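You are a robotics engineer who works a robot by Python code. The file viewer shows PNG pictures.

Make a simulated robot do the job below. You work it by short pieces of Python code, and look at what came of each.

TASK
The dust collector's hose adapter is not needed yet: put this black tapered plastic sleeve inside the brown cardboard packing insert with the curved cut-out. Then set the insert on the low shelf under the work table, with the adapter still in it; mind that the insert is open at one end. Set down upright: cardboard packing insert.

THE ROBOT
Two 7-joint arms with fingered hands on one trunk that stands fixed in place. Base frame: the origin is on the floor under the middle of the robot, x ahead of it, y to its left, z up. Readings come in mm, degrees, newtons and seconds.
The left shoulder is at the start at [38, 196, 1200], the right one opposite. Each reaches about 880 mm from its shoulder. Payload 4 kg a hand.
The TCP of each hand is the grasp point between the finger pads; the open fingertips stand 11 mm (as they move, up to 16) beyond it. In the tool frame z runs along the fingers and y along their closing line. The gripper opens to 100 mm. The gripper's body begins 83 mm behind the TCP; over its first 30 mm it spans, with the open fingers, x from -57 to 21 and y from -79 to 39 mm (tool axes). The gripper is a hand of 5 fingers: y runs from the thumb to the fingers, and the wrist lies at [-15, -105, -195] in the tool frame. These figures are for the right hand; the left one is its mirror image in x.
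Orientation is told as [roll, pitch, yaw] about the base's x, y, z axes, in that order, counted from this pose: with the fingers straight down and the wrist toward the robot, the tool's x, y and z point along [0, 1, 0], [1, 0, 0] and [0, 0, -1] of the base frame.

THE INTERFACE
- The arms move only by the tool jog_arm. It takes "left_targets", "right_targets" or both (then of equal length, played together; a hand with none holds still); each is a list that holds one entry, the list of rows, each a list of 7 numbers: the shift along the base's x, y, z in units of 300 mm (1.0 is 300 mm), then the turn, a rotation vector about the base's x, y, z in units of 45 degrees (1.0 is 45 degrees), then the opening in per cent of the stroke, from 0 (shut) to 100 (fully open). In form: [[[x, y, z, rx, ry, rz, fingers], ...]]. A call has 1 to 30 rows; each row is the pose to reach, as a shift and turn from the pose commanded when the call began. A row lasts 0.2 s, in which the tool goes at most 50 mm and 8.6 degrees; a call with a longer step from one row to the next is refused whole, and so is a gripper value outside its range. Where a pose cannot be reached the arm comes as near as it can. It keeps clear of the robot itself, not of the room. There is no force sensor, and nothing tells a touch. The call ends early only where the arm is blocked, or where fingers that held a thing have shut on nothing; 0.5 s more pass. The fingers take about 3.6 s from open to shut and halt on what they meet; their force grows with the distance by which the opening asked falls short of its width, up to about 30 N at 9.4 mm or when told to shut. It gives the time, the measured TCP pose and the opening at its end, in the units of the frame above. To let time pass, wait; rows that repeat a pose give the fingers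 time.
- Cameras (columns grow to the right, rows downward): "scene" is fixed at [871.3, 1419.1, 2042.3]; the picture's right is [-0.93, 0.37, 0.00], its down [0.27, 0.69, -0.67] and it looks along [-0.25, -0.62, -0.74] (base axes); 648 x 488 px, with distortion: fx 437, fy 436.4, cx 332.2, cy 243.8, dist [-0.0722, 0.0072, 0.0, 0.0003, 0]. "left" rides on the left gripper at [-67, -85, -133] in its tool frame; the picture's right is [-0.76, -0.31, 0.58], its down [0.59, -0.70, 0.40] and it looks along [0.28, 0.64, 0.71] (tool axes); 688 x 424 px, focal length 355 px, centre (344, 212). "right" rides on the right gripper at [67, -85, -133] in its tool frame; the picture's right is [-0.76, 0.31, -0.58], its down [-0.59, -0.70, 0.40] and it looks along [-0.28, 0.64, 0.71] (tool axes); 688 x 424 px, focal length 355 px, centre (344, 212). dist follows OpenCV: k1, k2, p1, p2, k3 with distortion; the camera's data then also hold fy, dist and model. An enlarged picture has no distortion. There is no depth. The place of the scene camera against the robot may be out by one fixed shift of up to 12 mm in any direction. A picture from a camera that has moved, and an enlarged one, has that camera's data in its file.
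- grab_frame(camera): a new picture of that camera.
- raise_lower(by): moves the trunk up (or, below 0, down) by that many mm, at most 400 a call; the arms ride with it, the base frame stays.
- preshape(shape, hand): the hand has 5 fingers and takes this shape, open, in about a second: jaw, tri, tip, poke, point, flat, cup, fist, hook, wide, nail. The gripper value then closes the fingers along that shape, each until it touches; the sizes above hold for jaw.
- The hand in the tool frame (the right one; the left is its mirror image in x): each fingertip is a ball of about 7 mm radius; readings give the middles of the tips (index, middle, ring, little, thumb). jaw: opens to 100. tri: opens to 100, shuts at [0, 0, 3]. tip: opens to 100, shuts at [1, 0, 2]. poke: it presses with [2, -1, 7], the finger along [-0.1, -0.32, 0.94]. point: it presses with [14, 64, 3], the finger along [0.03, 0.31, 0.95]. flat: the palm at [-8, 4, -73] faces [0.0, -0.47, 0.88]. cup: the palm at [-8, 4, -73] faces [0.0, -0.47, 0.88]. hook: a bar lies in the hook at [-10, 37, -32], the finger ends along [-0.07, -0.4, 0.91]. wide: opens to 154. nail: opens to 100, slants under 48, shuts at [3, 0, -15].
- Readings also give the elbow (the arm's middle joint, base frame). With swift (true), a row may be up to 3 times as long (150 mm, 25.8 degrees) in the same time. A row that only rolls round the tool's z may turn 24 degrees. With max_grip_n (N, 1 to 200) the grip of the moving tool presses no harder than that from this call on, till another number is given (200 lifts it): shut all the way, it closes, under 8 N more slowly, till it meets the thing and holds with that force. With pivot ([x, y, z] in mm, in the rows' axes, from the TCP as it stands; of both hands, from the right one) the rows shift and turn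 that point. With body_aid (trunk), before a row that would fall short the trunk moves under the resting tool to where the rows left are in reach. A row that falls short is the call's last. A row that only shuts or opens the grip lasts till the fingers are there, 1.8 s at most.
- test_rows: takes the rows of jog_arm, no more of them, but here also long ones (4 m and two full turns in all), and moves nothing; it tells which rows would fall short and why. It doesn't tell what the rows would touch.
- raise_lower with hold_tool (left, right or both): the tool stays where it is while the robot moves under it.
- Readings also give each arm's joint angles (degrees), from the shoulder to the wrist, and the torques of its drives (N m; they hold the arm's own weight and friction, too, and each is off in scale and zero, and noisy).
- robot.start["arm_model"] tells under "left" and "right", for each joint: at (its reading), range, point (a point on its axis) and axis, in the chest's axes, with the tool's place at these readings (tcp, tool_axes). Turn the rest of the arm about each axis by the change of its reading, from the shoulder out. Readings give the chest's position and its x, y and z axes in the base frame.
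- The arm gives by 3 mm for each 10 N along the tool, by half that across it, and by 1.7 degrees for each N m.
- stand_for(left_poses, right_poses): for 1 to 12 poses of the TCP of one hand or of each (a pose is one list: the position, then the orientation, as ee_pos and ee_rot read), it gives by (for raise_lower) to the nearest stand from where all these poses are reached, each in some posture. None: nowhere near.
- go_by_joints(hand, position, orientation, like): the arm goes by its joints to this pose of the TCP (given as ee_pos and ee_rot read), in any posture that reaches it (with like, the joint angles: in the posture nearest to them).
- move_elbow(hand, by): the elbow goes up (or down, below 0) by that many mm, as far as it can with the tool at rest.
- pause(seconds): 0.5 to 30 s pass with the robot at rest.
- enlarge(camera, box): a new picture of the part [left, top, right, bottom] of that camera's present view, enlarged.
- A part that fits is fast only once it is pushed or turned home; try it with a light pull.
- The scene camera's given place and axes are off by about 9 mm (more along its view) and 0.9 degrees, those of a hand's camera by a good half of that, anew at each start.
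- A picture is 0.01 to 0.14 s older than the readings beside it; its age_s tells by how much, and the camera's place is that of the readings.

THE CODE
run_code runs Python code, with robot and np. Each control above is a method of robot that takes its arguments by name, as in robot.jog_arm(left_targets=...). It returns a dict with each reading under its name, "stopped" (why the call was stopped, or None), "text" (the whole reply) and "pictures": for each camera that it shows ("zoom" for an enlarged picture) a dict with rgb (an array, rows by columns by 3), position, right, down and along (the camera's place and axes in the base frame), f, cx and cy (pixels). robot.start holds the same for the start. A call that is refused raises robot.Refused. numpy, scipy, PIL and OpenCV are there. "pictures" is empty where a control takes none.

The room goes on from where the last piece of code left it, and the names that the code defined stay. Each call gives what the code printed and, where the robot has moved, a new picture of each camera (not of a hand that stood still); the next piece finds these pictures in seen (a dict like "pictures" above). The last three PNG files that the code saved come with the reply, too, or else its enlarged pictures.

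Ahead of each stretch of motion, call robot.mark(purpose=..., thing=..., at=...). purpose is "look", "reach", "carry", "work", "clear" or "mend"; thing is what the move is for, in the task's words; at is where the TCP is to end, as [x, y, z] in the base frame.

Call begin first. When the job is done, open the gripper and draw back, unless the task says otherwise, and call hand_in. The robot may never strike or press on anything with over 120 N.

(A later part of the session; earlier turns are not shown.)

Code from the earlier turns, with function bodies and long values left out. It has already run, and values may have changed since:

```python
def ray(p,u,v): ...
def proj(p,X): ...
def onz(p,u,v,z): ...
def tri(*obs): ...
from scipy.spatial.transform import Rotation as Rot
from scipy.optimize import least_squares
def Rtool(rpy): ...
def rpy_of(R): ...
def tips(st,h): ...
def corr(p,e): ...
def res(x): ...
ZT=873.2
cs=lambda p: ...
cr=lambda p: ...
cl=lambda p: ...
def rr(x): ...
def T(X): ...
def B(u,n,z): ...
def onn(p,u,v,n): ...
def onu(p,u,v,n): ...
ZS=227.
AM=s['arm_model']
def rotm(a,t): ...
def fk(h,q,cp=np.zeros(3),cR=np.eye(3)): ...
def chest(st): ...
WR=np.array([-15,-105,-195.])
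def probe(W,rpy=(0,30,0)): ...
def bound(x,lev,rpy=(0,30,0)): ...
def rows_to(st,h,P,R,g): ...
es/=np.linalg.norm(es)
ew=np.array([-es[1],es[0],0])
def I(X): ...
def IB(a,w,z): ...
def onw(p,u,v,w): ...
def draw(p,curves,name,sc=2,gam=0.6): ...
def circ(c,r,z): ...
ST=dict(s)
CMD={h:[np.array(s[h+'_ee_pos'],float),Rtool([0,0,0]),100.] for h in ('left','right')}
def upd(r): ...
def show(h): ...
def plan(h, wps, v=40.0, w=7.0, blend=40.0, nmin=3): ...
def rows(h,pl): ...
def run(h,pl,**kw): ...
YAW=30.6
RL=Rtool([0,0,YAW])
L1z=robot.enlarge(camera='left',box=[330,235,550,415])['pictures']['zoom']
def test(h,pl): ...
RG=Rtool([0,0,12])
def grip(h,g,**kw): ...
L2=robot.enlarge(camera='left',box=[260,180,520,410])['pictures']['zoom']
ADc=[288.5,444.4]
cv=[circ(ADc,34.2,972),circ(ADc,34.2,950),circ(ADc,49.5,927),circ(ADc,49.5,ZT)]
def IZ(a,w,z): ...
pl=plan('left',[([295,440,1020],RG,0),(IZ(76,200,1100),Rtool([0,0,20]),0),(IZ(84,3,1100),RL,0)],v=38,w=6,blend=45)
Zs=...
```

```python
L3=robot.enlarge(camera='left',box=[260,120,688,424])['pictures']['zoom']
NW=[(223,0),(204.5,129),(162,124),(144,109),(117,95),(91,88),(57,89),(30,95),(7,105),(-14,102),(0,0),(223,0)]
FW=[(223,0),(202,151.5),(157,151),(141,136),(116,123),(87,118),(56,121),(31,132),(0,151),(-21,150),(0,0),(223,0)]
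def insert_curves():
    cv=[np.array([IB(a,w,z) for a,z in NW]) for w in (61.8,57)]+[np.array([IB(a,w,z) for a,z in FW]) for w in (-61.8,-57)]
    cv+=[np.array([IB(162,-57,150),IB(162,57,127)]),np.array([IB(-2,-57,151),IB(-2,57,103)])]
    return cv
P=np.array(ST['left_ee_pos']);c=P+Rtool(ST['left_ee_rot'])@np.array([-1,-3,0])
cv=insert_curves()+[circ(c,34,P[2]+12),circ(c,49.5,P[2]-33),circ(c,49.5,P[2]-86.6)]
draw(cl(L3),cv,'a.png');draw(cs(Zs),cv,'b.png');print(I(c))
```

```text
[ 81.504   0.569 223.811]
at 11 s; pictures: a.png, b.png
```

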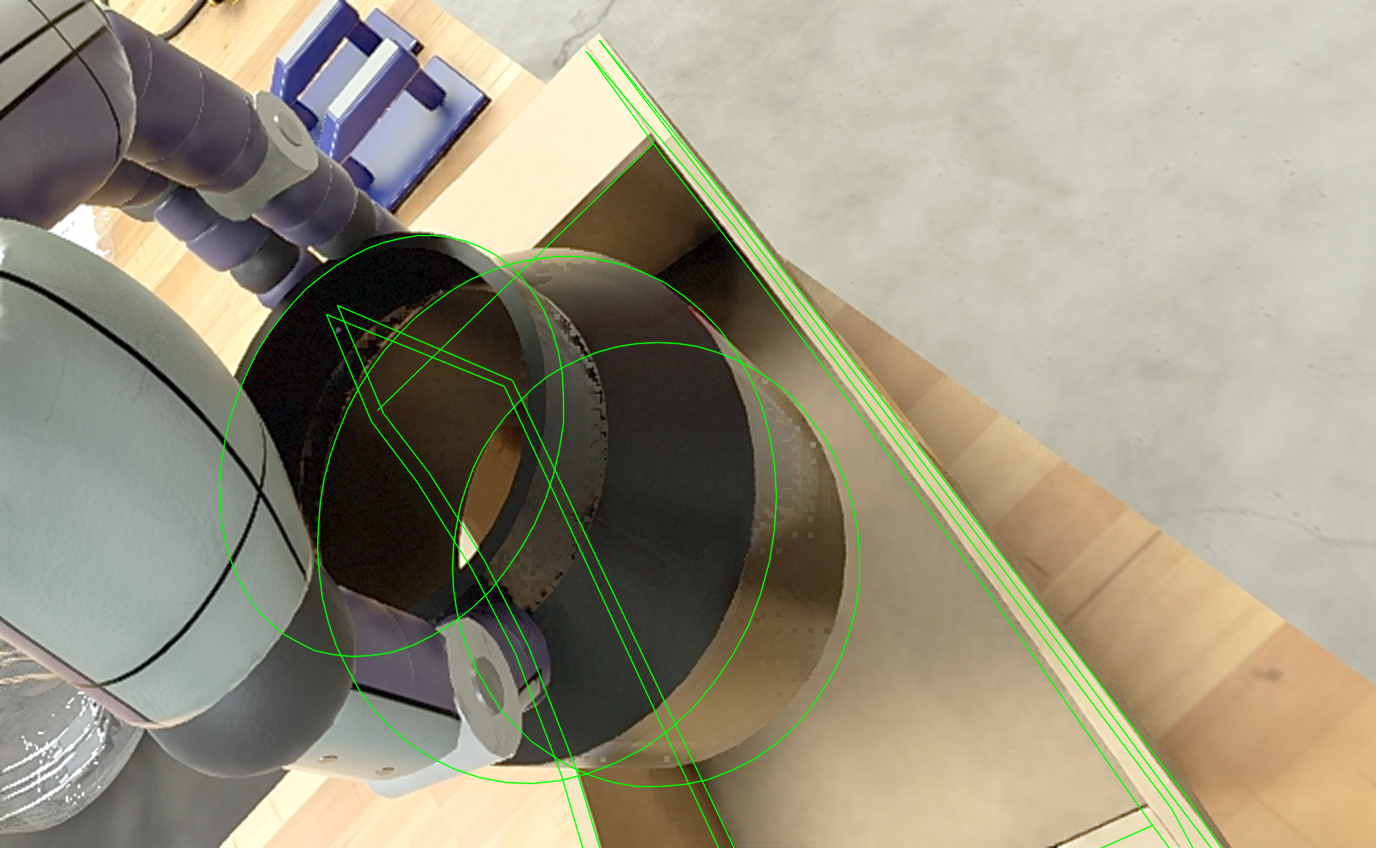

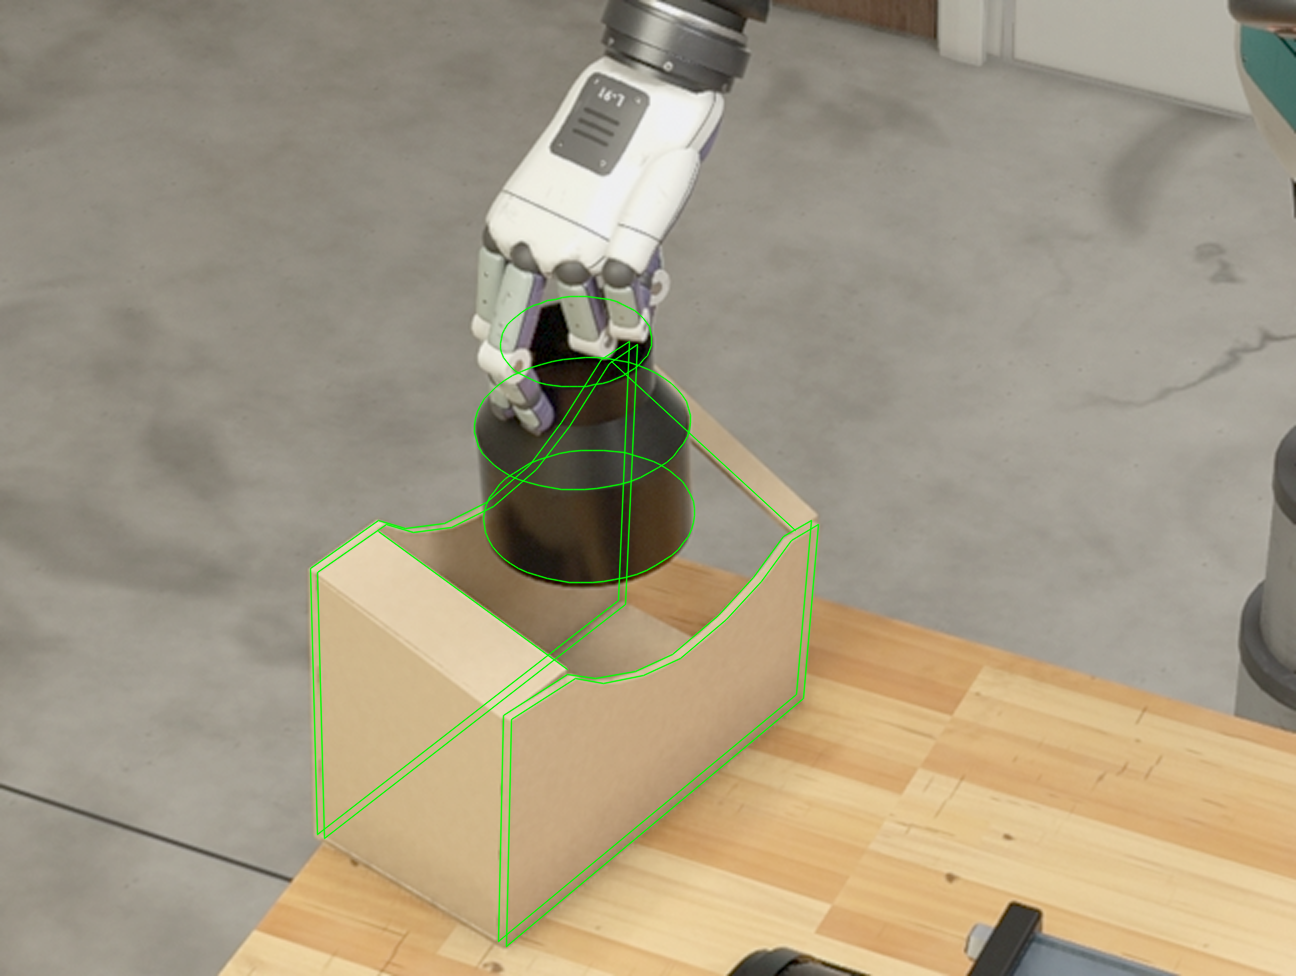

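```python
pl=plan('left',[(IZ(89,0,1078),RL,0),(IZ(90,0,965),RL,0)],v=20,w=6,blend=10)
if test('left',pl):
    r=run('left',pl)
    Zs=robot.enlarge(camera='scene',box=[240,120,372,230])['pictures']['zoom']
    L4=robot.enlarge(camera='left',box=[260,120,688,424])['pictures']['zoom']
    P=np.array(ST['left_ee_pos']);c=P+Rtool(ST['left_ee_rot'])@np.array([1,-2,0])
    cv=insert_curves()+[circ(c,34,P[2]+12),circ(c,49.5,P[2]-33),circ(c,49.5,P[2]-86.6)]
    draw(cl(L4),cv,'a.png');draw(cs(Zs),cv,'b.png');print(I(c))
```

```text
10 rows: every row is in reach
left fingertips at the last pose, as now bent (base frame): [[564.0, 171.0, 961.0], [556.0, 185.0, 961.0], [500.0, 169.0, 1020.0], [498.0, 179.0, 1028.0], [494.0, 140.0, 962.0]]
t 13.8 stopped None
  left_ee_pos [528.7, 162.3, 965.9]
  left_ee_rot [0.0, 0.1, 30.5]
  left_width 58.6
  left_fingertips [[-8.8, 36.6, 3.8], [8.5, 35.9, 3.7], [22.8, -20.0, -54.7], [31.8, -17.0, -63.5], [0.4, -40.3, 3.1]]
  left_joint angles [-58.4, 146.5, 47.9, 116.0, 63.7, -70.8, 118.1]
  left_joint torques [18.18, 0.65, 7.19, -1.35, -0.5, -0.36, -0.04]
  left_elbow [311.7, 368.4, 1323.9]
  chest [19.1, 0.9, 1202.4] [0.0589, 0.0001, 0.9983] cmd [528.729 160.448 965.   ] [ 0.   0.  30.6]
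[88.92   2.612 92.606]
at 14 s; pictures: scene, left, a.png, b.png
```

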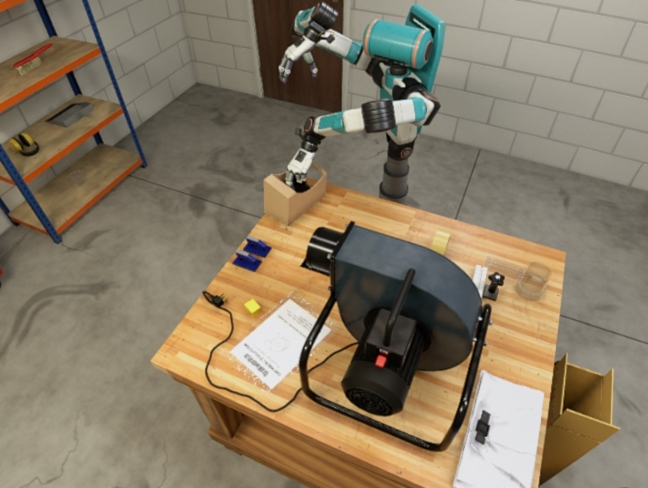

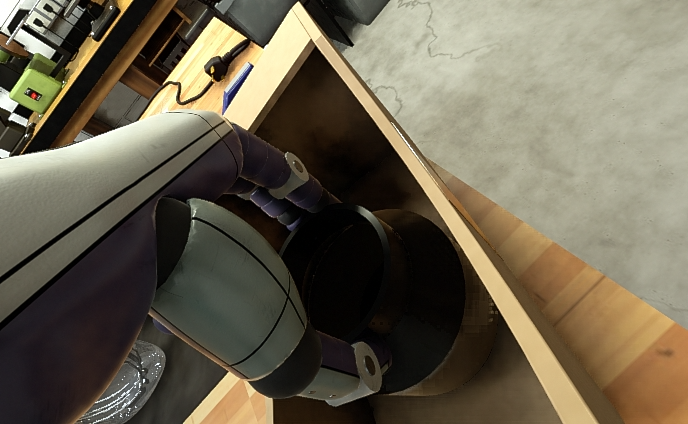

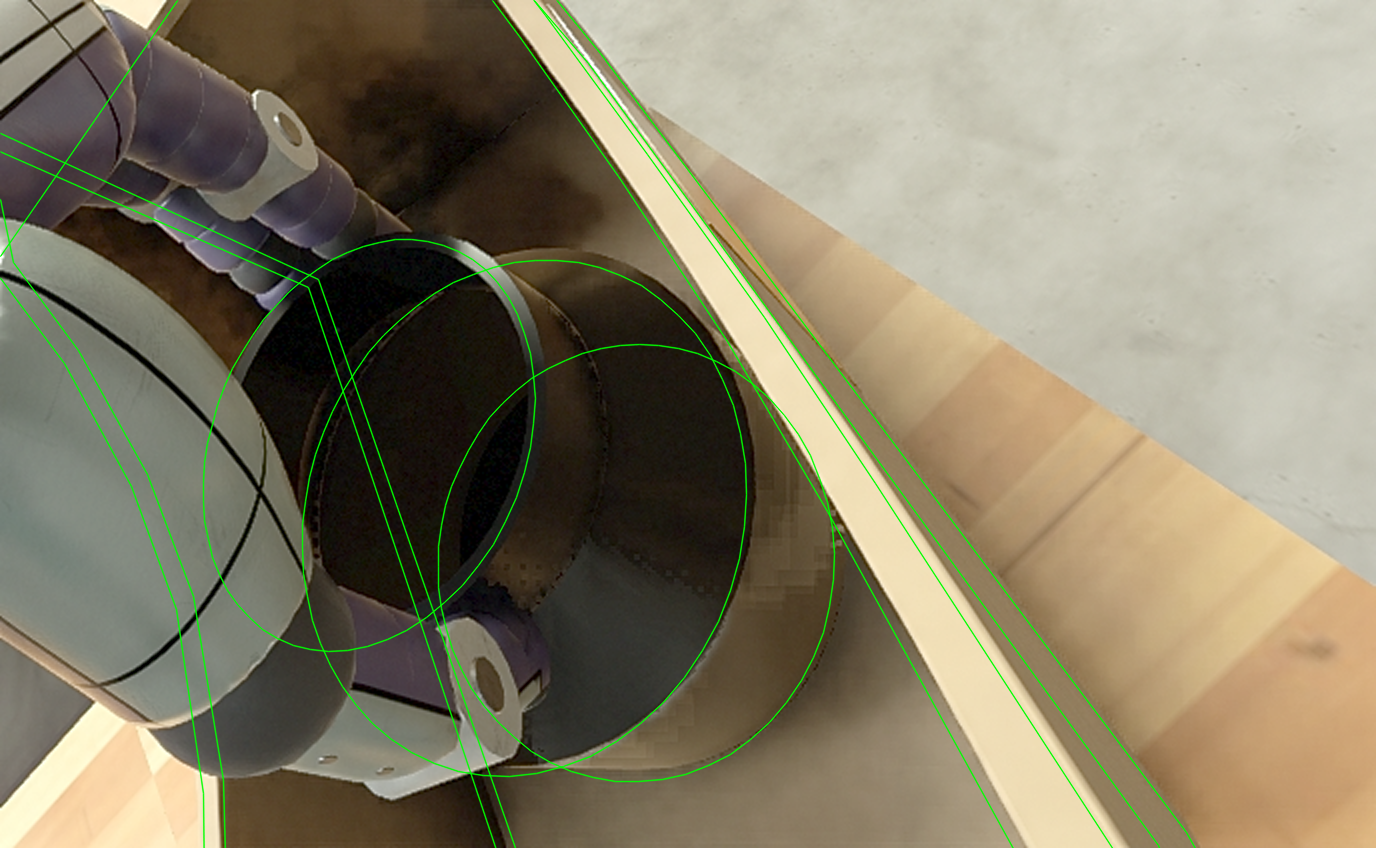

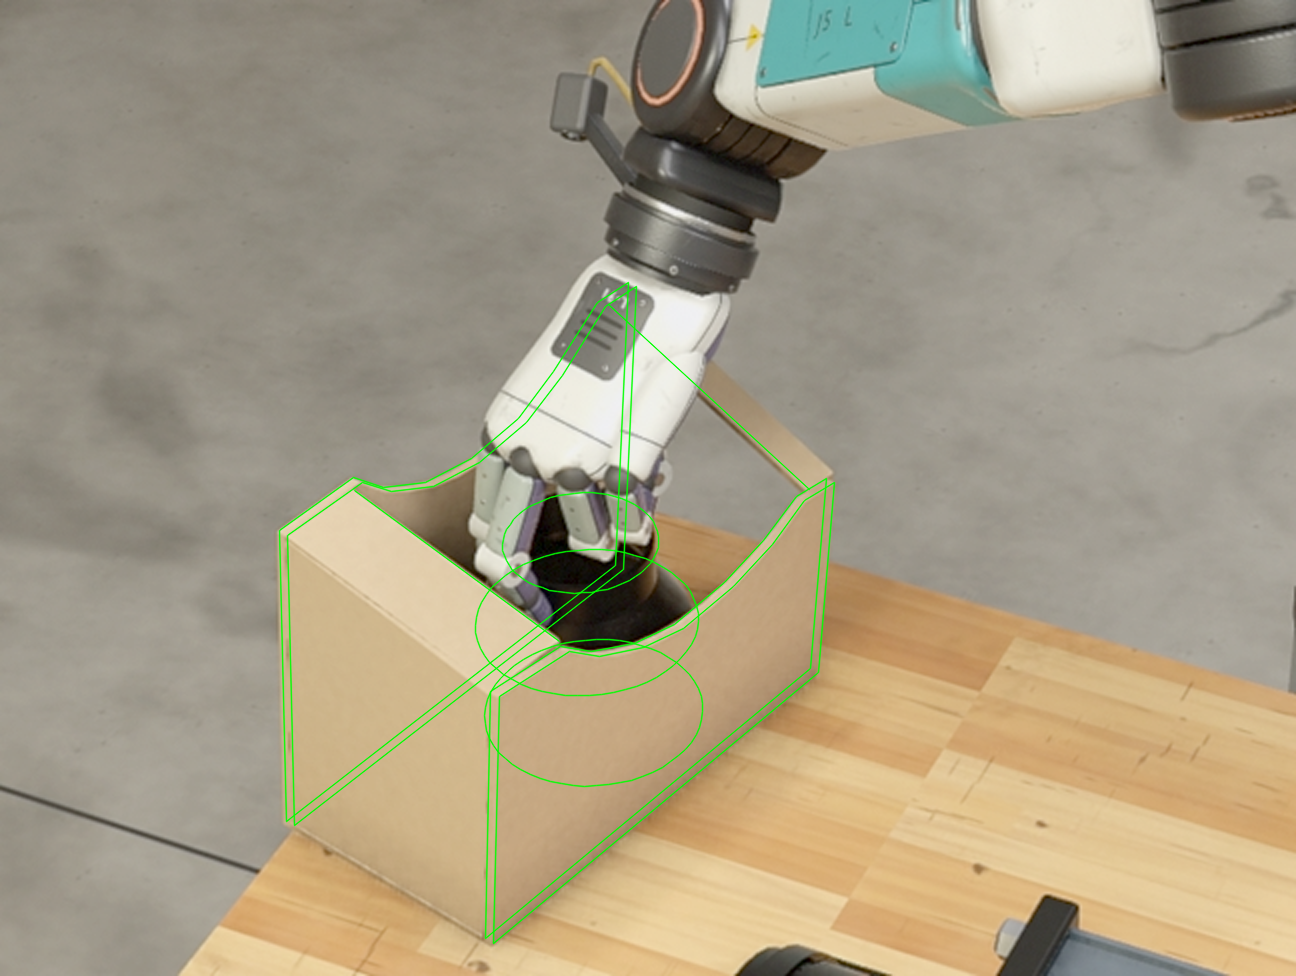

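```python
r=run('left',[(IZ(90,-0.5,962.5),RL,0),(IZ(90,-1,961),RL,0)])
robot.mark(purpose='clear',thing='hose adapter',at=[330,430,1180])
r=grip('left',80)
```

```text
t 14.6 stopped None
  left_ee_pos [529.6, 159.2, 964.3]
  left_ee_rot [-0.1, 0.2, 30.6]
  left_width 59.0
  left_fingertips [[-8.8, 36.6, 3.8], [8.5, 35.9, 3.7], [22.8, -20.0, -54.7], [31.8, -17.0, -63.5], [-0.1, -39.2, 3.1]]
  left_joint angles [-59.3, 146.6, 48.7, 115.6, 63.3, -71.2, 118.1]
  left_joint torques [15.36, 1.21, 6.14, -0.69, -0.23, -0.08, -0.08]
  left_elbow [314.4, 364.9, 1319.3]
  chest [18.8, 0.8, 1202.6] [0.0586, 0.0, 0.9983] cmd [529.238 159.588 961.   ] [ 0.   0.  30.6]
t 16.3 stopped None
  left_ee_pos [529.0, 158.7, 961.3]
  left_ee_rot [0.0, 0.2, 30.5]
  left_width 75.5
  left_fingertips [[-9.0, 46.9, 1.5], [9.4, 46.8, 4.4], [23.8, -18.3, -43.3], [32.9, -15.7, -52.7], [0.3, -48.1, 3.0]]
  left_joint angles [-59.6, 146.6, 48.5, 115.7, 62.9, -71.2, 118.4]
  left_joint torques [17.57, 1.06, 6.57, -1.33, -0.48, -0.37, 0.0]
  left_elbow [315.4, 366.3, 1318.6]
  chest [19.0, 0.8, 1202.6] [0.0588, 0.0, 0.9983] cmd [529.238 159.588 961.   ] [ 0.   0.  30.6]
at 16 s; pictures: scene, left
```

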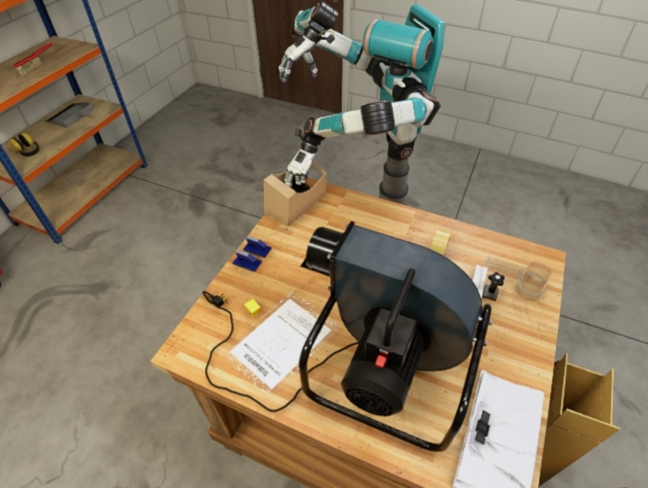

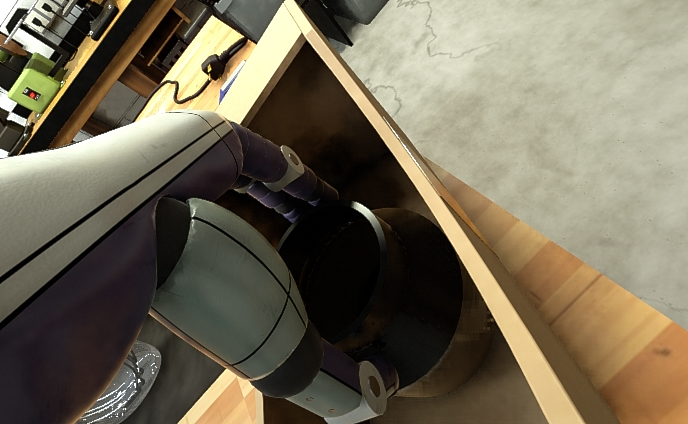

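```python
robot.mark(purpose='clear',thing='hose adapter',at=[345,405,1160])
pl=plan('left',[(IZ(88,2,1075),RL,80),([345,405,1160],Rtool([0,0,-20]),80)],v=40,w=7,blend=35)
if test('left',pl):
    r=run('left',pl)
    Zs=robot.enlarge(camera='scene',box=[240,130,360,240])['pictures']['zoom']
```

```text
14 rows: every row is in reach
left fingertips at the last pose, as now bent (base frame): [[385.0, 380.0, 1158.0], [392.0, 397.0, 1156.0], [336.0, 433.0, 1203.0], [341.0, 441.0, 1212.0], [300.0, 421.0, 1157.0]]
t 19.6 stopped None
  left_ee_pos [343.5, 406.5, 1161.2]
  left_ee_rot [0.3, 0.0, -19.8]
  left_width 75.5
  left_fingertips [[-9.0, 46.9, 1.5], [9.4, 46.8, 4.4], [23.1, -16.4, -40.7], [33.0, -16.1, -49.3], [0.3, -48.1, 3.0]]
  left_joint angles [-15.9, 75.2, 61.6, 123.3, 97.1, -95.6, 5.6]
  left_joint torques [4.97, 13.83, 6.17, -0.35, 0.08, 0.67, 0.02]
  left_elbow [28.8, 536.8, 1137.1]
  chest [18.9, 1.1, 1202.6] [0.0588, 0.0003, 0.9983] cmd [ 345.  405. 1160.] [  0.   0. -20.]
at 20 s; pictures: scene, left, 722_zoom.png
```

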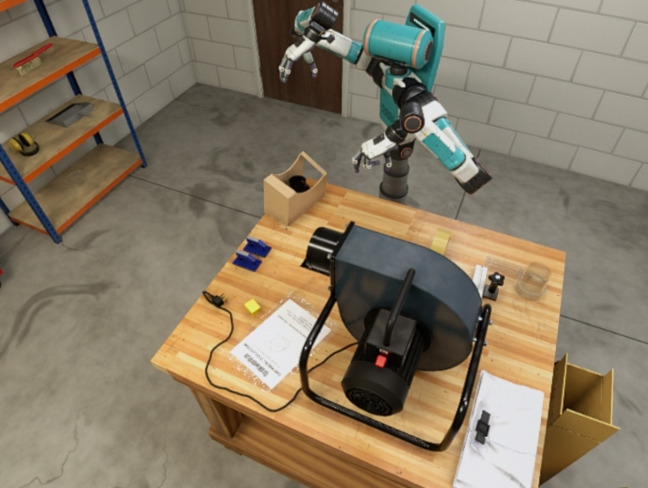

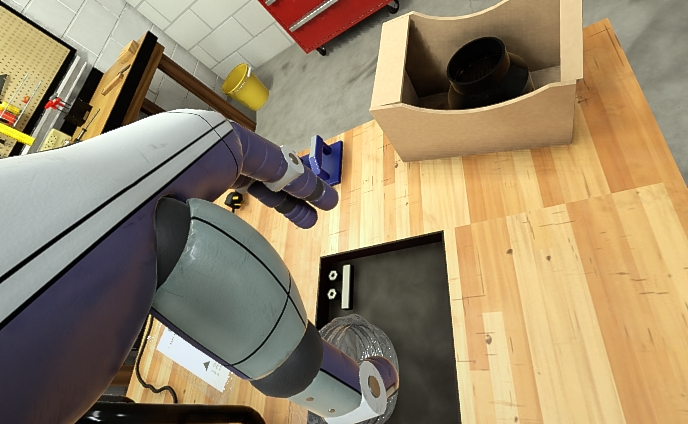

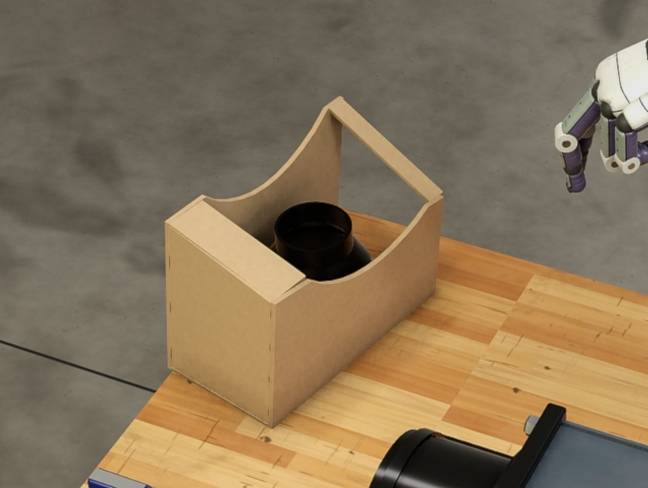

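```python
robot.mark(purpose='reach',thing='cardboard packing insert',at=IZ(92,0,950).round().tolist())
upd(robot.preshape(shape='wide',hand='right'));show('right')
Zw=robot.enlarge(camera='scene',box=[250,20,358,101])['pictures']['zoom']
Rw=robot.grab_frame(camera='right')['pictures']['right']
STw=dict(ST)
Rr=Rtool(ST['right_ee_rot']);Pr=np.array(ST['right_ee_pos'])
g=[Pr+np.array([[5,y,z] for z in (-100,20)])@Rr.T for y in (-62,0,62)]+[Pr+np.array([[5,y,z] for y in (-100,100)])@Rr.T for z in (0,-20,-40,-60)]
draw(cs(Zw),g,'a.png',gam=0.8)
```

```text
t 20.5 stopped None
  right_ee_pos [451.1, 0.2, 1305.3]
  right_ee_rot [0.1, 0.0, 0.0]
  right_width 150.9
  right_fingertips [[5.9, 82.0, -18.8], [-10.4, 80.7, -13.3], [-28.1, 82.1, -16.5], [-45.8, 74.0, -38.7], [-1.2, -85.2, -13.0]]
  right_joint angles [119.5, 22.0, -67.5, 101.3, -96.7, 109.7, -103.8]
  right_joint torques [16.71, -0.9, 4.32, -3.18, -0.75, -0.25, 0.0]
  right_elbow [328.9, -300.7, 1356.0]
  chest [18.9, 1.0, 1202.6] [0.0588, 0.0002, 0.9983] cmd [ 451.     0.3 1305.5] [0. 0. 0.]
at 20 s; pictures: scene, right, a.png
```

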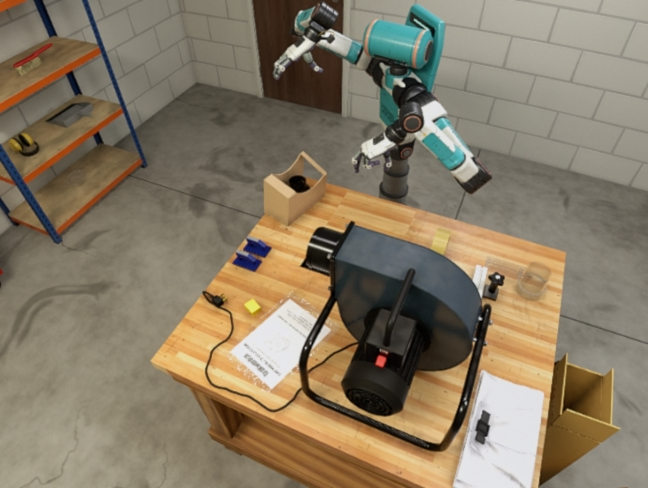

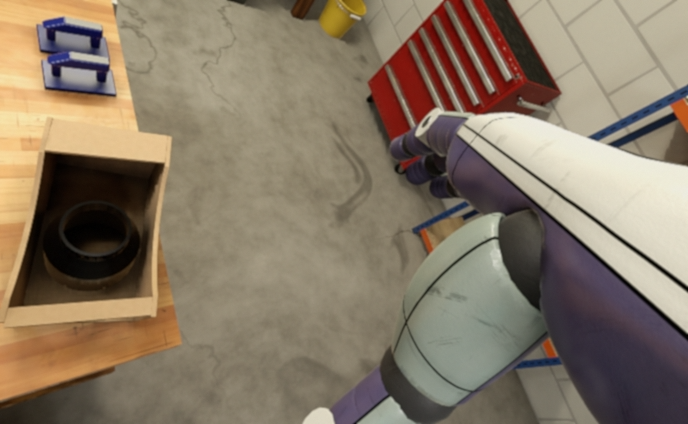

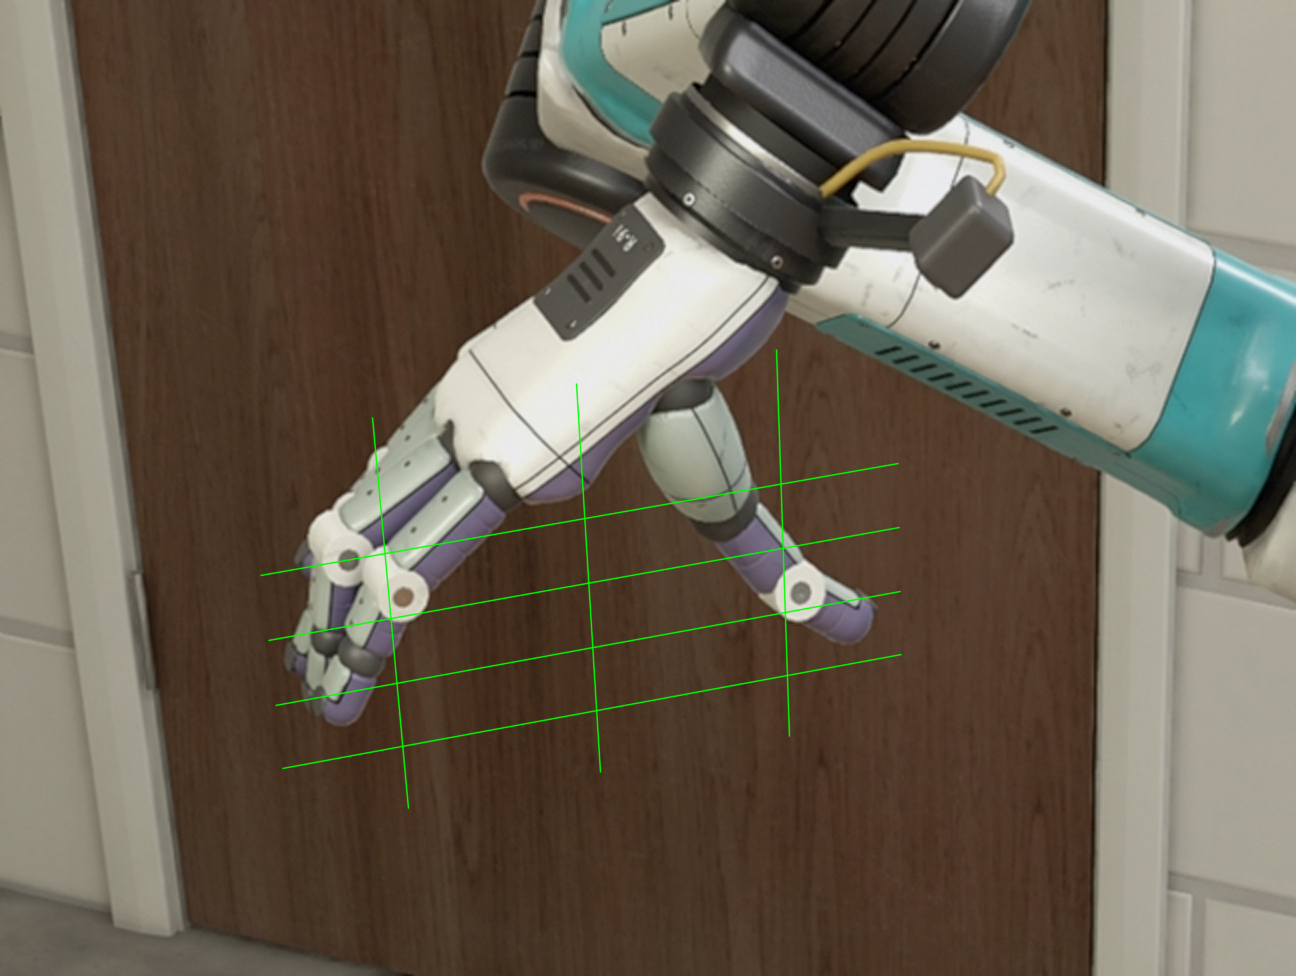

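```python
def intool(p,u,v,P,R,x):
    o,d=ray(p,u,v);o=R.T@(o-np.array(P));d=R.T@d;return (o+d*(x-o[0])/d[0]).round(1)
for x in (-6,-9,-12):
    print(x,'IP@59',intool(cl(L2),614/2,688/2,[289.9,444.2,959.8],Rtool([0.3,0.3,12.1]),x),'IP@100',intool(cl(L1z),400/2,757/2,[290.9,446.9,1033.5],Rtool([-0.3,0.1,29.5]),x))
def trunk(by):
    xs=np.interp(-by,[0,100,200,300,398],[38,56.4,85.5,121,165])
    th=np.arcsin(xs/np.hypot(313,19.6))-np.arctan2(19.6,313);Rc=rotm([0,1,0],th)
    return np.array([xs,0,1200+by])-Rc@np.array([19.6,0,0.3]),Rc
def ik(h,P,R,q0,ch,wq=0.02):
    lim=np.array(AM[h]['range'])
    def f(q):
        p,Rq,_,_=fk(h,q,*ch);return np.r_[p-P,200*Rot.from_matrix(Rq@R.T).as_rotvec(),wq*(q-q0)]
    so=least_squares(f,np.clip(q0,lim[:,0]+.1,lim[:,1]-.1),bounds=(lim[:,0],lim[:,1]));return so.x,np.linalg.norm(so.fun[:6])
PHI=7
RGR=rotm(es,np.radians(-PHI))@Rtool([0,0,YAW]);print('wrist rel',I(IB(191,-2,122)+RGR@WR),rpy_of(RGR))
Rz=lambda a:rotm([0,0,1],np.radians(a))
CMD['right']=[np.array([451,0.3,1305.5]),Rtool([0,0,0]),100.]
pl=plan('right',[(IB(187,-2,190),RGR,50)]);test('right',pl)
q=np.array(ST['right_joint angles'])
for P,R,g in pl: q,e=ik('right',P,R,q,chest(ST))
print(q,e,fk('right',q,*chest(ST))[2][3])
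for yaw,u in ((135,385),(-45,215)):
    print(robot.stand_for(right_poses=[list(B(u,112,ZS+122))+list(rpy_of(Rz(yaw-YAW)@RGR))])['text'])
    for by in (-260,-300,-330):
        ch=trunk(by);W_=B(u,112,ZS+122)+Rz(yaw-YAW)@RGR@WR
        print(yaw,by,np.linalg.norm(W_-fk('right',q,*ch)[2][1]),T(W_),T(fk('left',q,*ch)[2][1]))
```

```text
-6 IP@59 [ -6.  -49.7 -11.3] IP@100 [ -6.  -59.6 -13.1]
-9 IP@59 [ -9.  -51.7 -17.1] IP@100 [ -9.  -61.  -18.8]
-12 IP@59 [-12.  -53.6 -22.9] IP@100 [-12.  -62.5 -24.5]
wrist rel [ 85.998   6.887 317.373] [-7.    -0.001 30.6  ]
12 rows: every row is in reach
right fingertips at the last pose, as now bent (base frame): [[679.0, 257.0, 1082.0], [687.0, 241.0, 1079.0], [697.0, 227.0, 1084.0], [697.0, 210.0, 1108.0], [539.0, 165.0, 1076.0]]
[  97.326   -7.663  -85.385   60.445 -116.827   70.216 -140.927] 0.0008692808390869898 [ 373.592 -119.548 1227.493]
by: None
135 -260 657.9924820489354 [279.998 103.124 544.373] [ 411.671 -124.586  940.004]
135 -300 629.2033684535675 [279.998 103.124 544.373] [ 401.63  -114.545  900.004]
135 -330 607.6048945289122 [279.998 103.124 544.373] [ 392.106 -105.021  870.003]
by: None
-45 -260 681.5195295278935 [320.002 120.876 544.373] [ 411.671 -124.586  940.004]
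-45 -300 654.1088530615672 [320.002 120.876 544.373] [ 401.63  -114.545  900.004]
-45 -330 633.6947111648867 [320.002 120.876 544.373] [ 392.106 -105.021  870.003]
at 20 s; pictures: scene
```

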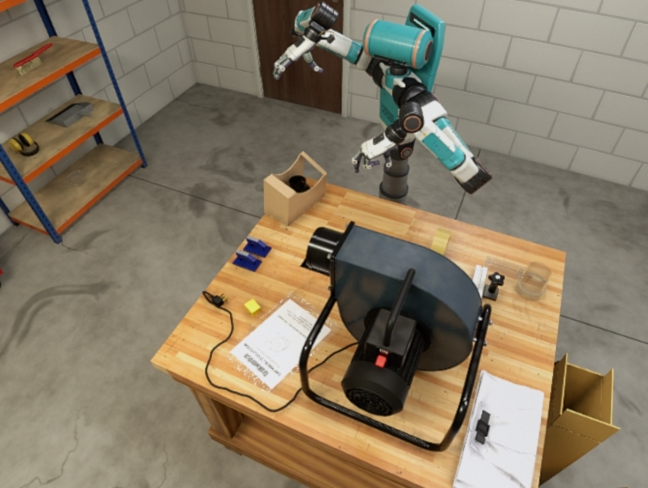

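```python
BOX=[((0,0,832),(1100,955,873.2)),((17,20,722),(1083,935,832)),((38,40,0),(127,129,832)),((17,20,140),(1083,935,227))]
def dist_tab(X):
    X=T(np.atleast_2d(X));return np.array([np.linalg.norm(np.maximum(0,np.maximum(np.array(a)-X,X-np.array(b))),axis=1).min() for a,b in BOX])
def armpts(h,q,ch):
    _,_,Pj,_=fk(h,q,*ch);return np.concatenate([np.linspace(Pj[i],Pj[i+1],10) for i in range(1,6)])
def swivels(h,P,R,ch,q0,angs=range(-30,181,30)):
    S=fk(h,q0,*ch)[2][1];Wp=P+R@(WR*([1,1,1] if h=='right' else [-1,1,1]));a=Wp-S;D=np.linalg.norm(a);a/=D
    l=(344.6**2-318.3**2+D*D)/2/D;rad=np.sqrt(max(0,344.6**2-l*l))
    up=np.array([0,0,1.])-a*a[2];up/=np.linalg.norm(up);out=np.cross(a,up)*(1 if h=='right' else -1)
    print('  D',round(D))
    for an in angs:
        El=S+a*l+rad*(np.cos(np.radians(an))*up+np.sin(np.radians(an))*out)
        def f(q):
            p,Rq,Pj,_=fk(h,q,*ch);return np.r_[p-P,200*Rot.from_matrix(Rq@R.T).as_rotvec(),(Pj[3]-El)*.5]
        so=least_squares(f,q0,bounds=([-200,-89,-200,11,-400,0,-400],[250,89,200,170,400,170,400]))
        print('   ',an,so.x.round(0),round(np.linalg.norm(so.fun),1),'elbow',T(El).round(0),'clear',dist_tab(armpts(h,so.x,ch)).round(0))
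def Rg(phi,pitch=0): return rotm(es,np.radians(-phi))@rotm(ew,np.radians(pitch))@Rtool([0,0,YAW])
qg=np.array([60,-5,-60,60,-110,70,-100.])
for yaw,u,n,phi in ((135,385,112,15),(-45,210,112,-15),(-30,225,140,-15),(0,260,195,-15),(45,290,240,-15)):
    print(yaw,phi);swivels('right',B(u,n,ZS+122),Rz(yaw-YAW)@Rg(phi),trunk(-300),qg)
print('grasp');swivels('right',IB(191,-2,122),Rg(-15),chest(ST),q)
```

```text
135 15
  D 610
    -30 [  91.  -66. -200.   59.  101.   30. -347.] 28.3 elbow [ 288. -105.  803.] clear [ 66.  26. 152. 276.]
    0 [  90.  -62. -197.   57.   94.   30. -343.] 0.0 elbow [230. -75. 817.] clear [ 67.  20. 134. 272.]
    30 [  91.  -49. -169.   57.   59.   16. -335.] 0.0 elbow [165. -64. 803.] clear [ 68.  20.  82. 272.]
    60 [  84.  -36. -147.   57.  -27.   11. -273.] 0.0 elbow [111. -75. 765.] clear [101.  40.  57. 272.]
    90 [  73.  -26. -126.   57.  -81.   24. -244.] 0.0 elbow [  83. -106.  712.] clear [160.  89.  62. 272.]
    120 [  60.  -20. -104.   57. -106.   38. -246.] 0.0 elbow [  87. -148.  660.] clear [225. 140.  83. 272.]
    150 [  46.  -19.  -82.   57. -126.   52. -255.] 0.0 elbow [ 123. -189.  621.] clear [270. 166. 109. 272.]
    180 [  32.  -24.  -61.   57. -145.   62. -268.] 0.0 elbow [ 182. -219.  607.] clear [280. 173. 134. 272.]
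-45 -15
  D 603
    -30 [  51.  -76.   98.   60. -383.   35.  -24.] 0.0 elbow [ 316. -123.  803.] clear [113.  67. 155. 264.]
    0 [  87.  -66. -200.   60.  -64.   46.   -6.] 1.2 elbow [258. -85. 817.] clear [ 77.  38. 155. 264.]
    30 [  89.  -53. -172.   60.  -91.   61.   -2.] 0.0 elbow [190. -68. 803.] clear [ 73.  31. 113. 264.]
    60 [  83.  -39. -150.   60. -115.   76.   -6.] 0.0 elbow [132. -76. 763.] clear [103.  50.  80. 264.]
    90 [  72.  -28. -130.   60. -140.   88.  -16.] 0.1 elbow [  98. -107.  708.] clear [164.  99.  86. 264.]
    120 [  58.  -21. -109.   60. -166.   95.  -29.] 0.1 elbow [  98. -153.  653.] clear [234. 153. 112. 264.]
    150 [  43.  -19.  -88.   60. -193.   95.  -45.] 0.1 elbow [ 132. -201.  613.] clear [282. 179. 143. 264.]
    180 [  28.  -22.  -67.   60. -219.   88.  -58.] 0.1 elbow [ 191. -239.  599.] clear [291. 184. 155. 264.]
-30 -15
  D 603
    -30 [  53.  -76.  101.   59. -396.   28.  -26.] 0.0 elbow [ 312. -120.  802.] clear [111.  65. 154. 264.]
    0 [  87.  -66. -200.   60.  -75.   41.  -10.] 0.7 elbow [254. -84. 817.] clear [ 76.  36. 154. 264.]
    30 [  90.  -52. -172.   59. -101.   56.   -9.] 0.0 elbow [186. -67. 802.] clear [ 72.  30. 109. 264.]
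    60 [  83.  -39. -150.   59. -124.   70.  -16.] 0.0 elbow [128. -76. 762.] clear [103.  49.  76. 264.]
    90 [  72.  -28. -129.   59. -147.   81.  -27.] 0.1 elbow [  95. -107.  708.] clear [164.  98.  83. 264.]
    120 [  58.  -21. -109.   59. -171.   86.  -42.] 0.1 elbow [  96. -153.  654.] clear [234. 153. 108. 264.]
    150 [  43.  -19.  -87.   59. -196.   85.  -57.] 0.1 elbow [ 130. -200.  614.] clear [281. 178. 138. 264.]
    180 [  29.  -22.  -66.   59. -220.   78.  -71.] 0.1 elbow [ 189. -237.  599.] clear [290. 184. 154. 264.]
0 -15
  D 616
    -30 [  54.  -72.   96.   52. -400.   11.  -45.] 8.3 elbow [ 289. -109.  794.] clear [112.  54. 145. 267.]
    0 [  86.  -62. -200.   54. -100.   28.  -18.] 0.9 elbow [234. -79. 807.] clear [ 76.  27. 140. 264.]
    30 [  88.  -49. -172.   54. -119.   41.  -26.] 0.0 elbow [173. -68. 794.] clear [ 77.  24.  91. 264.]
    60 [  82.  -37. -149.   54. -137.   52.  -38.] 0.0 elbow [122. -78. 758.] clear [108.  47.  64. 264.]
    90 [  72.  -28. -127.   54. -156.   59.  -52.] 0.0 elbow [  94. -107.  708.] clear [164.  94.  70. 264.]
    120 [  59.  -22. -106.   54. -175.   63.  -67.] 0.1 elbow [  98. -147.  659.] clear [226. 144.  90. 264.]
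    150 [  45.  -21.  -84.   54. -194.   62.  -83.] 0.1 elbow [ 131. -187.  623.] clear [273. 171. 116. 264.]
    180 [  32.  -25.  -62.   54. -213.   56.  -98.] 0.1 elbow [ 186. -217.  610.] clear [283. 178. 141. 264.]
45 -15
  D 650
    -30 [  78.  -51. -200.   32.   82.    2. -249.] 18.1 elbow [215. -92. 756.] clear [106.  27.  80. 264.]
    0 [  79.  -51. -200.   33.  100.    4. -267.] 2.3 elbow [184. -81. 763.] clear [103.  25.  75. 264.]
    30 [  81.  -44. -175.   33.  -98.    4.  -93.] 0.0 elbow [151. -80. 756.] clear [109.  31.  51. 264.]
    60 [  77.  -36. -148.   33. -111.   12. -109.] 0.0 elbow [125. -89. 736.] clear [130.  51.  36. 264.]
    90 [  70.  -30. -123.   33. -125.   20. -124.] 0.0 elbow [ 112. -105.  709.] clear [161.  82.  35. 264.]
    120 [  62.  -27.  -98.   33. -140.   27. -139.] 0.0 elbow [ 118. -125.  682.] clear [194. 115.  44. 264.]
    150 [  52.  -28.  -73.   33. -155.   31. -154.] 0.0 elbow [ 139. -143.  662.] clear [221. 138.  61. 264.]
    180 [  44.  -32.  -49.   33. -171.   34. -170.] 0.0 elbow [ 170. -154.  655.] clear [233. 146.  79. 264.]
grasp
  D 600
    -30 [ 124.  -41. -191.   61.   77.   35. -223.] 0.1 elbow [ 167. -124. 1312.] clear [264. 305. 307. 910.]
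    0 [ 124.  -26. -165.   61.   35.   22. -205.] 0.0 elbow [  99. -142. 1331.] clear [264. 305. 307. 910.]
    30 [ 117.  -13. -141.   61.  -31.   21. -162.] 0.0 elbow [  31. -161. 1312.] clear [264. 305. 307. 910.]
    60 [ 106.   -4. -117.   61.  -75.   34. -141.] 0.0 elbow [ -19. -177. 1261.] clear [264. 305. 307. 910.]
    90 [  92.   -0.  -91.   61. -101.   50. -140.] 0.0 elbow [ -36. -184. 1190.] clear [264. 305. 307. 910.]
    120 [  77.   -3.  -65.   61. -123.   64. -147.] 0.0 elbow [ -17. -182. 1120.] clear [264. 305. 307. 909.]
    150 [  66.  -12.  -40.   61. -145.   76. -159.] 0.0 elbow [  33. -170. 1068.] clear [225. 271. 278. 862.]
    180 [  58.  -25.  -17.   61. -167.   82. -173.] 0.1 elbow [ 101. -152. 1049.] clear [207. 252. 258. 840.]
at 20 s; pictures: none, as the robot has not moved
```

```python
def emu(P,R,by):
    cp,cR=trunk(by);p0,R0_=chest(ST);M=R0_@cR.T;return p0+M@(np.array(P)-cp),M@R
for phi,pitch,by,u,n,yaw in ((-20,8,-300,218,110,-45),(-20,8,-340,218,110,-45),(-25,8,-300,218,110,-45),(-15,5,-300,218,110,-45),(-20,8,-300,225,130,-45),(-20,8,-270,218,110,-45)):
    G=Rg(phi,pitch);print('---',phi,pitch,by,u,n)
    swivels('right',B(u,n,ZS+122),Rz(yaw-YAW)@G,trunk(by),qg,angs=(75,90,105,120,135))
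    wp=[(IB(187,-2,190),G),(IB(191,-2,122),G),(IB(191,-2,160),G),(np.array([490,-240,1033]),Rz(-45)@G)]
    wp+=[emu(P,R,by) for P,R in [(np.array([490,-240,1033+by]),Rz(-45)@G),(B(0,-140,400),Rz(yaw-YAW)@G),(B(u,-80,380),Rz(yaw-YAW)@G),(B(u,n,375),Rz(yaw-YAW)@G),(B(u,n,349),Rz(yaw-YAW)@G),(B(u,n,400),Rz(yaw-YAW)@G),(B(u,-80,420),Rz(yaw-YAW)@G)]]
    test('right',[(P,R,50) for P,R in wp])
```

```text
--- -20 8 -300 218 110
  D 577
    75 [  81.  -29. -138.   69. -133.   76.   -3.] 0.0 elbow [ 78. -89. 743.] clear [126.  73.  74. 267.]
    90 [  74.  -23. -129.   69. -144.   82.  -10.] 0.0 elbow [  63. -111.  710.] clear [165. 104.  84. 267.]
    105 [  67.  -18. -119.   69. -155.   86.  -17.] 0.1 elbow [  58. -138.  677.] clear [207. 137.  96. 267.]
    120 [  59.  -15. -108.   69. -167.   89.  -26.] 0.1 elbow [  64. -166.  647.] clear [247. 162. 111. 267.]
    135 [  51.  -13.  -98.   69. -179.   90.  -34.] 0.1 elbow [  80. -196.  620.] clear [277. 175. 125. 267.]
11 rows: right hand would fall short: row 6, 7, 8 (row 6: joint 4 at its end (1 is at the shoulder); short by 304.0 mm and 25.0 degrees; another posture of the arm reaches the last pose; with body_aid the robot looks for a place from which the rows are in reach)
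right fingertips at the last pose, as now bent (base frame): [[374.0, 34.0, 807.0], [366.0, 25.0, 794.0], [356.0, 12.0, 788.0], [331.0, -2.0, 797.0], [248.0, 143.0, 786.0]]
--- -20 8 -340 218 110
  D 548
    75 [  90.  -29. -135.   79. -131.   81.    1.] 0.0 elbow [ 56. -65. 729.] clear [122.  65.  56. 267.]
    90 [  83.  -23. -126.   79. -141.   88.   -7.] 0.0 elbow [ 39. -89. 690.] clear [167. 101.  67. 267.]
    105 [  74.  -18. -117.   79. -153.   94.  -15.] 0.0 elbow [  33. -117.  651.] clear [214. 141.  82. 267.]
    120 [  66.  -14. -108.   79. -165.   97.  -24.] 0.1 elbow [  39. -149.  615.] clear [258. 171.  97. 267.]
    135 [  56.  -12.  -98.   79. -178.   99.  -34.] 0.1 elbow [  57. -181.  583.] clear [289. 182. 115. 267.]
11 rows: right hand would fall short: row 6, 7, 8, 9, 10, 11 (row 6: joint 4 at its end (1 is at the shoulder); short by 311.0 mm and 28.0 degrees; another posture of the arm reaches the last pose; with body_aid the robot looks for a place from which the rows are in reach)
right fingertips at the last pose, as now bent (base frame): [[368.0, 34.0, 861.0], [360.0, 25.0, 847.0], [351.0, 12.0, 840.0], [326.0, -2.0, 848.0], [244.0, 143.0, 832.0]]
--- -25 8 -300 218 110
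  D 571
    75 [  80.  -28. -140.   72. -139.   77.    3.] 0.0 elbow [ 76. -91. 739.] clear [131.  82.  81. 260.]
    90 [  74.  -22. -130.   72. -149.   82.   -4.] 0.0 elbow [  59. -115.  706.] clear [171. 113.  92. 260.]
    105 [  67.  -17. -120.   72. -160.   86.  -12.] 0.1 elbow [  53. -143.  672.] clear [214. 147. 105. 260.]
    120 [  59.  -14. -110.   72. -172.   88.  -21.] 0.1 elbow [  59. -174.  641.] clear [256. 174. 120. 260.]
    135 [  50.  -11.  -99.   72. -183.   88.  -30.] 0.1 elbow [  74. -205.  615.] clear [287. 187. 134. 260.]
11 rows: right hand would fall short: row 6, 7, 8 (row 6: joint 4 at its end (1 is at the shoulder); short by 304.0 mm and 25.0 degrees; another posture of the arm reaches the last pose; with body_aid the robot looks for a place from which the rows are in reach)
right fingertips at the last pose, as now bent (base frame): [[373.0, 34.0, 807.0], [366.0, 25.0, 793.0], [357.0, 13.0, 786.0], [332.0, -2.0, 792.0], [247.0, 142.0, 785.0]]
--- -15 5 -300 218 110
  D 592
    75 [  80.  -31. -138.   64. -127.   78.   -9.] 0.0 elbow [ 96. -87. 743.] clear [125.  67.  73. 270.]
    90 [  74.  -26. -129.   64. -139.   84.  -15.] 0.1 elbow [  82. -106.  712.] clear [161.  96.  81. 270.]
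    105 [  67.  -22. -118.   64. -151.   89.  -22.] 0.1 elbow [  78. -130.  681.] clear [199. 126.  93. 270.]
    120 [  59.  -19. -108.   64. -164.   92.  -29.] 0.1 elbow [  83. -156.  653.] clear [236. 152. 107. 270.]
    135 [  51.  -17.  -98.   64. -177.   94.  -37.] 0.1 elbow [  98. -182.  628.] clear [267. 167. 123. 270.]
11 rows: right hand would fall short: row 6, 7, 8 (row 6: joint 4 at its end (1 is at the shoulder); short by 327.0 mm and 27.0 degrees; another posture of the arm reaches the last pose; with body_aid the robot looks for a place from which the rows are in reach)
right fingertips at the last pose, as now bent (base frame): [[372.0, 34.0, 811.0], [363.0, 25.0, 799.0], [353.0, 12.0, 794.0], [328.0, -1.0, 805.0], [251.0, 146.0, 783.0]]
--- -20 8 -300 225 130
  D 594
    75 [  80.  -31. -138.   63. -132.   74.   -6.] 0.0 elbow [ 95. -88. 741.] clear [127.  69.  72. 267.]
    90 [  73.  -26. -128.   63. -143.   80.  -12.] 0.0 elbow [  81. -107.  711.] clear [162.  97.  80. 267.]
    105 [  67.  -22. -118.   63. -154.   84.  -20.] 0.1 elbow [  77. -131.  680.] clear [200. 128.  91. 267.]
    120 [  59.  -19. -108.   63. -166.   87.  -27.] 0.1 elbow [  83. -156.  652.] clear [237. 153. 105. 267.]
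    135 [  51.  -17.  -97.   63. -179.   88.  -35.] 0.1 elbow [  97. -182.  628.] clear [268. 168. 120. 267.]
11 rows: right hand would fall short: row 6, 7, 8 (row 6: joint 4 at its end (1 is at the shoulder); short by 304.0 mm and 25.0 degrees; another posture of the arm reaches the last pose; with body_aid the robot looks for a place from which the rows are in reach)
right fingertips at the last pose, as now bent (base frame): [[369.0, 39.0, 806.0], [361.0, 30.0, 793.0], [351.0, 17.0, 787.0], [327.0, 3.0, 796.0], [243.0, 148.0, 785.0]]
--- -20 8 -270 218 110
  D 600
    75 [  74.  -29. -141.   61. -134.   72.   -6.] 0.0 elbow [  99. -106.  753.] clear [132.  79.  88. 267.]
    90 [  68.  -24. -131.   61. -145.   77.  -12.] 0.1 elbow [  85. -126.  725.] clear [165. 105.  96. 267.]
    105 [  62.  -20. -120.   61. -157.   81.  -19.] 0.1 elbow [  81. -150.  697.] clear [201. 133. 107. 267.]
    120 [  55.  -17. -109.   61. -168.   83.  -26.] 0.1 elbow [  87. -176.  672.] clear [235. 155. 119. 267.]
    135 [  48.  -15.  -98.   61. -180.   84.  -34.] 0.1 elbow [ 101. -202.  649.] clear [264. 169. 132. 267.]
11 rows: right hand would fall short: row 6, 7 (row 6: joint 5 at its end (1 is at the shoulder); short by 172.0 mm and 13.0 degrees; another posture of the arm reaches the last pose; with body_aid the robot looks for a place from which the rows are in reach)
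right fingertips at the last pose, as now bent (base frame): [[376.0, 34.0, 768.0], [368.0, 25.0, 756.0], [358.0, 12.0, 750.0], [334.0, -2.0, 760.0], [250.0, 143.0, 752.0]]
at 20 s; pictures: scene
```

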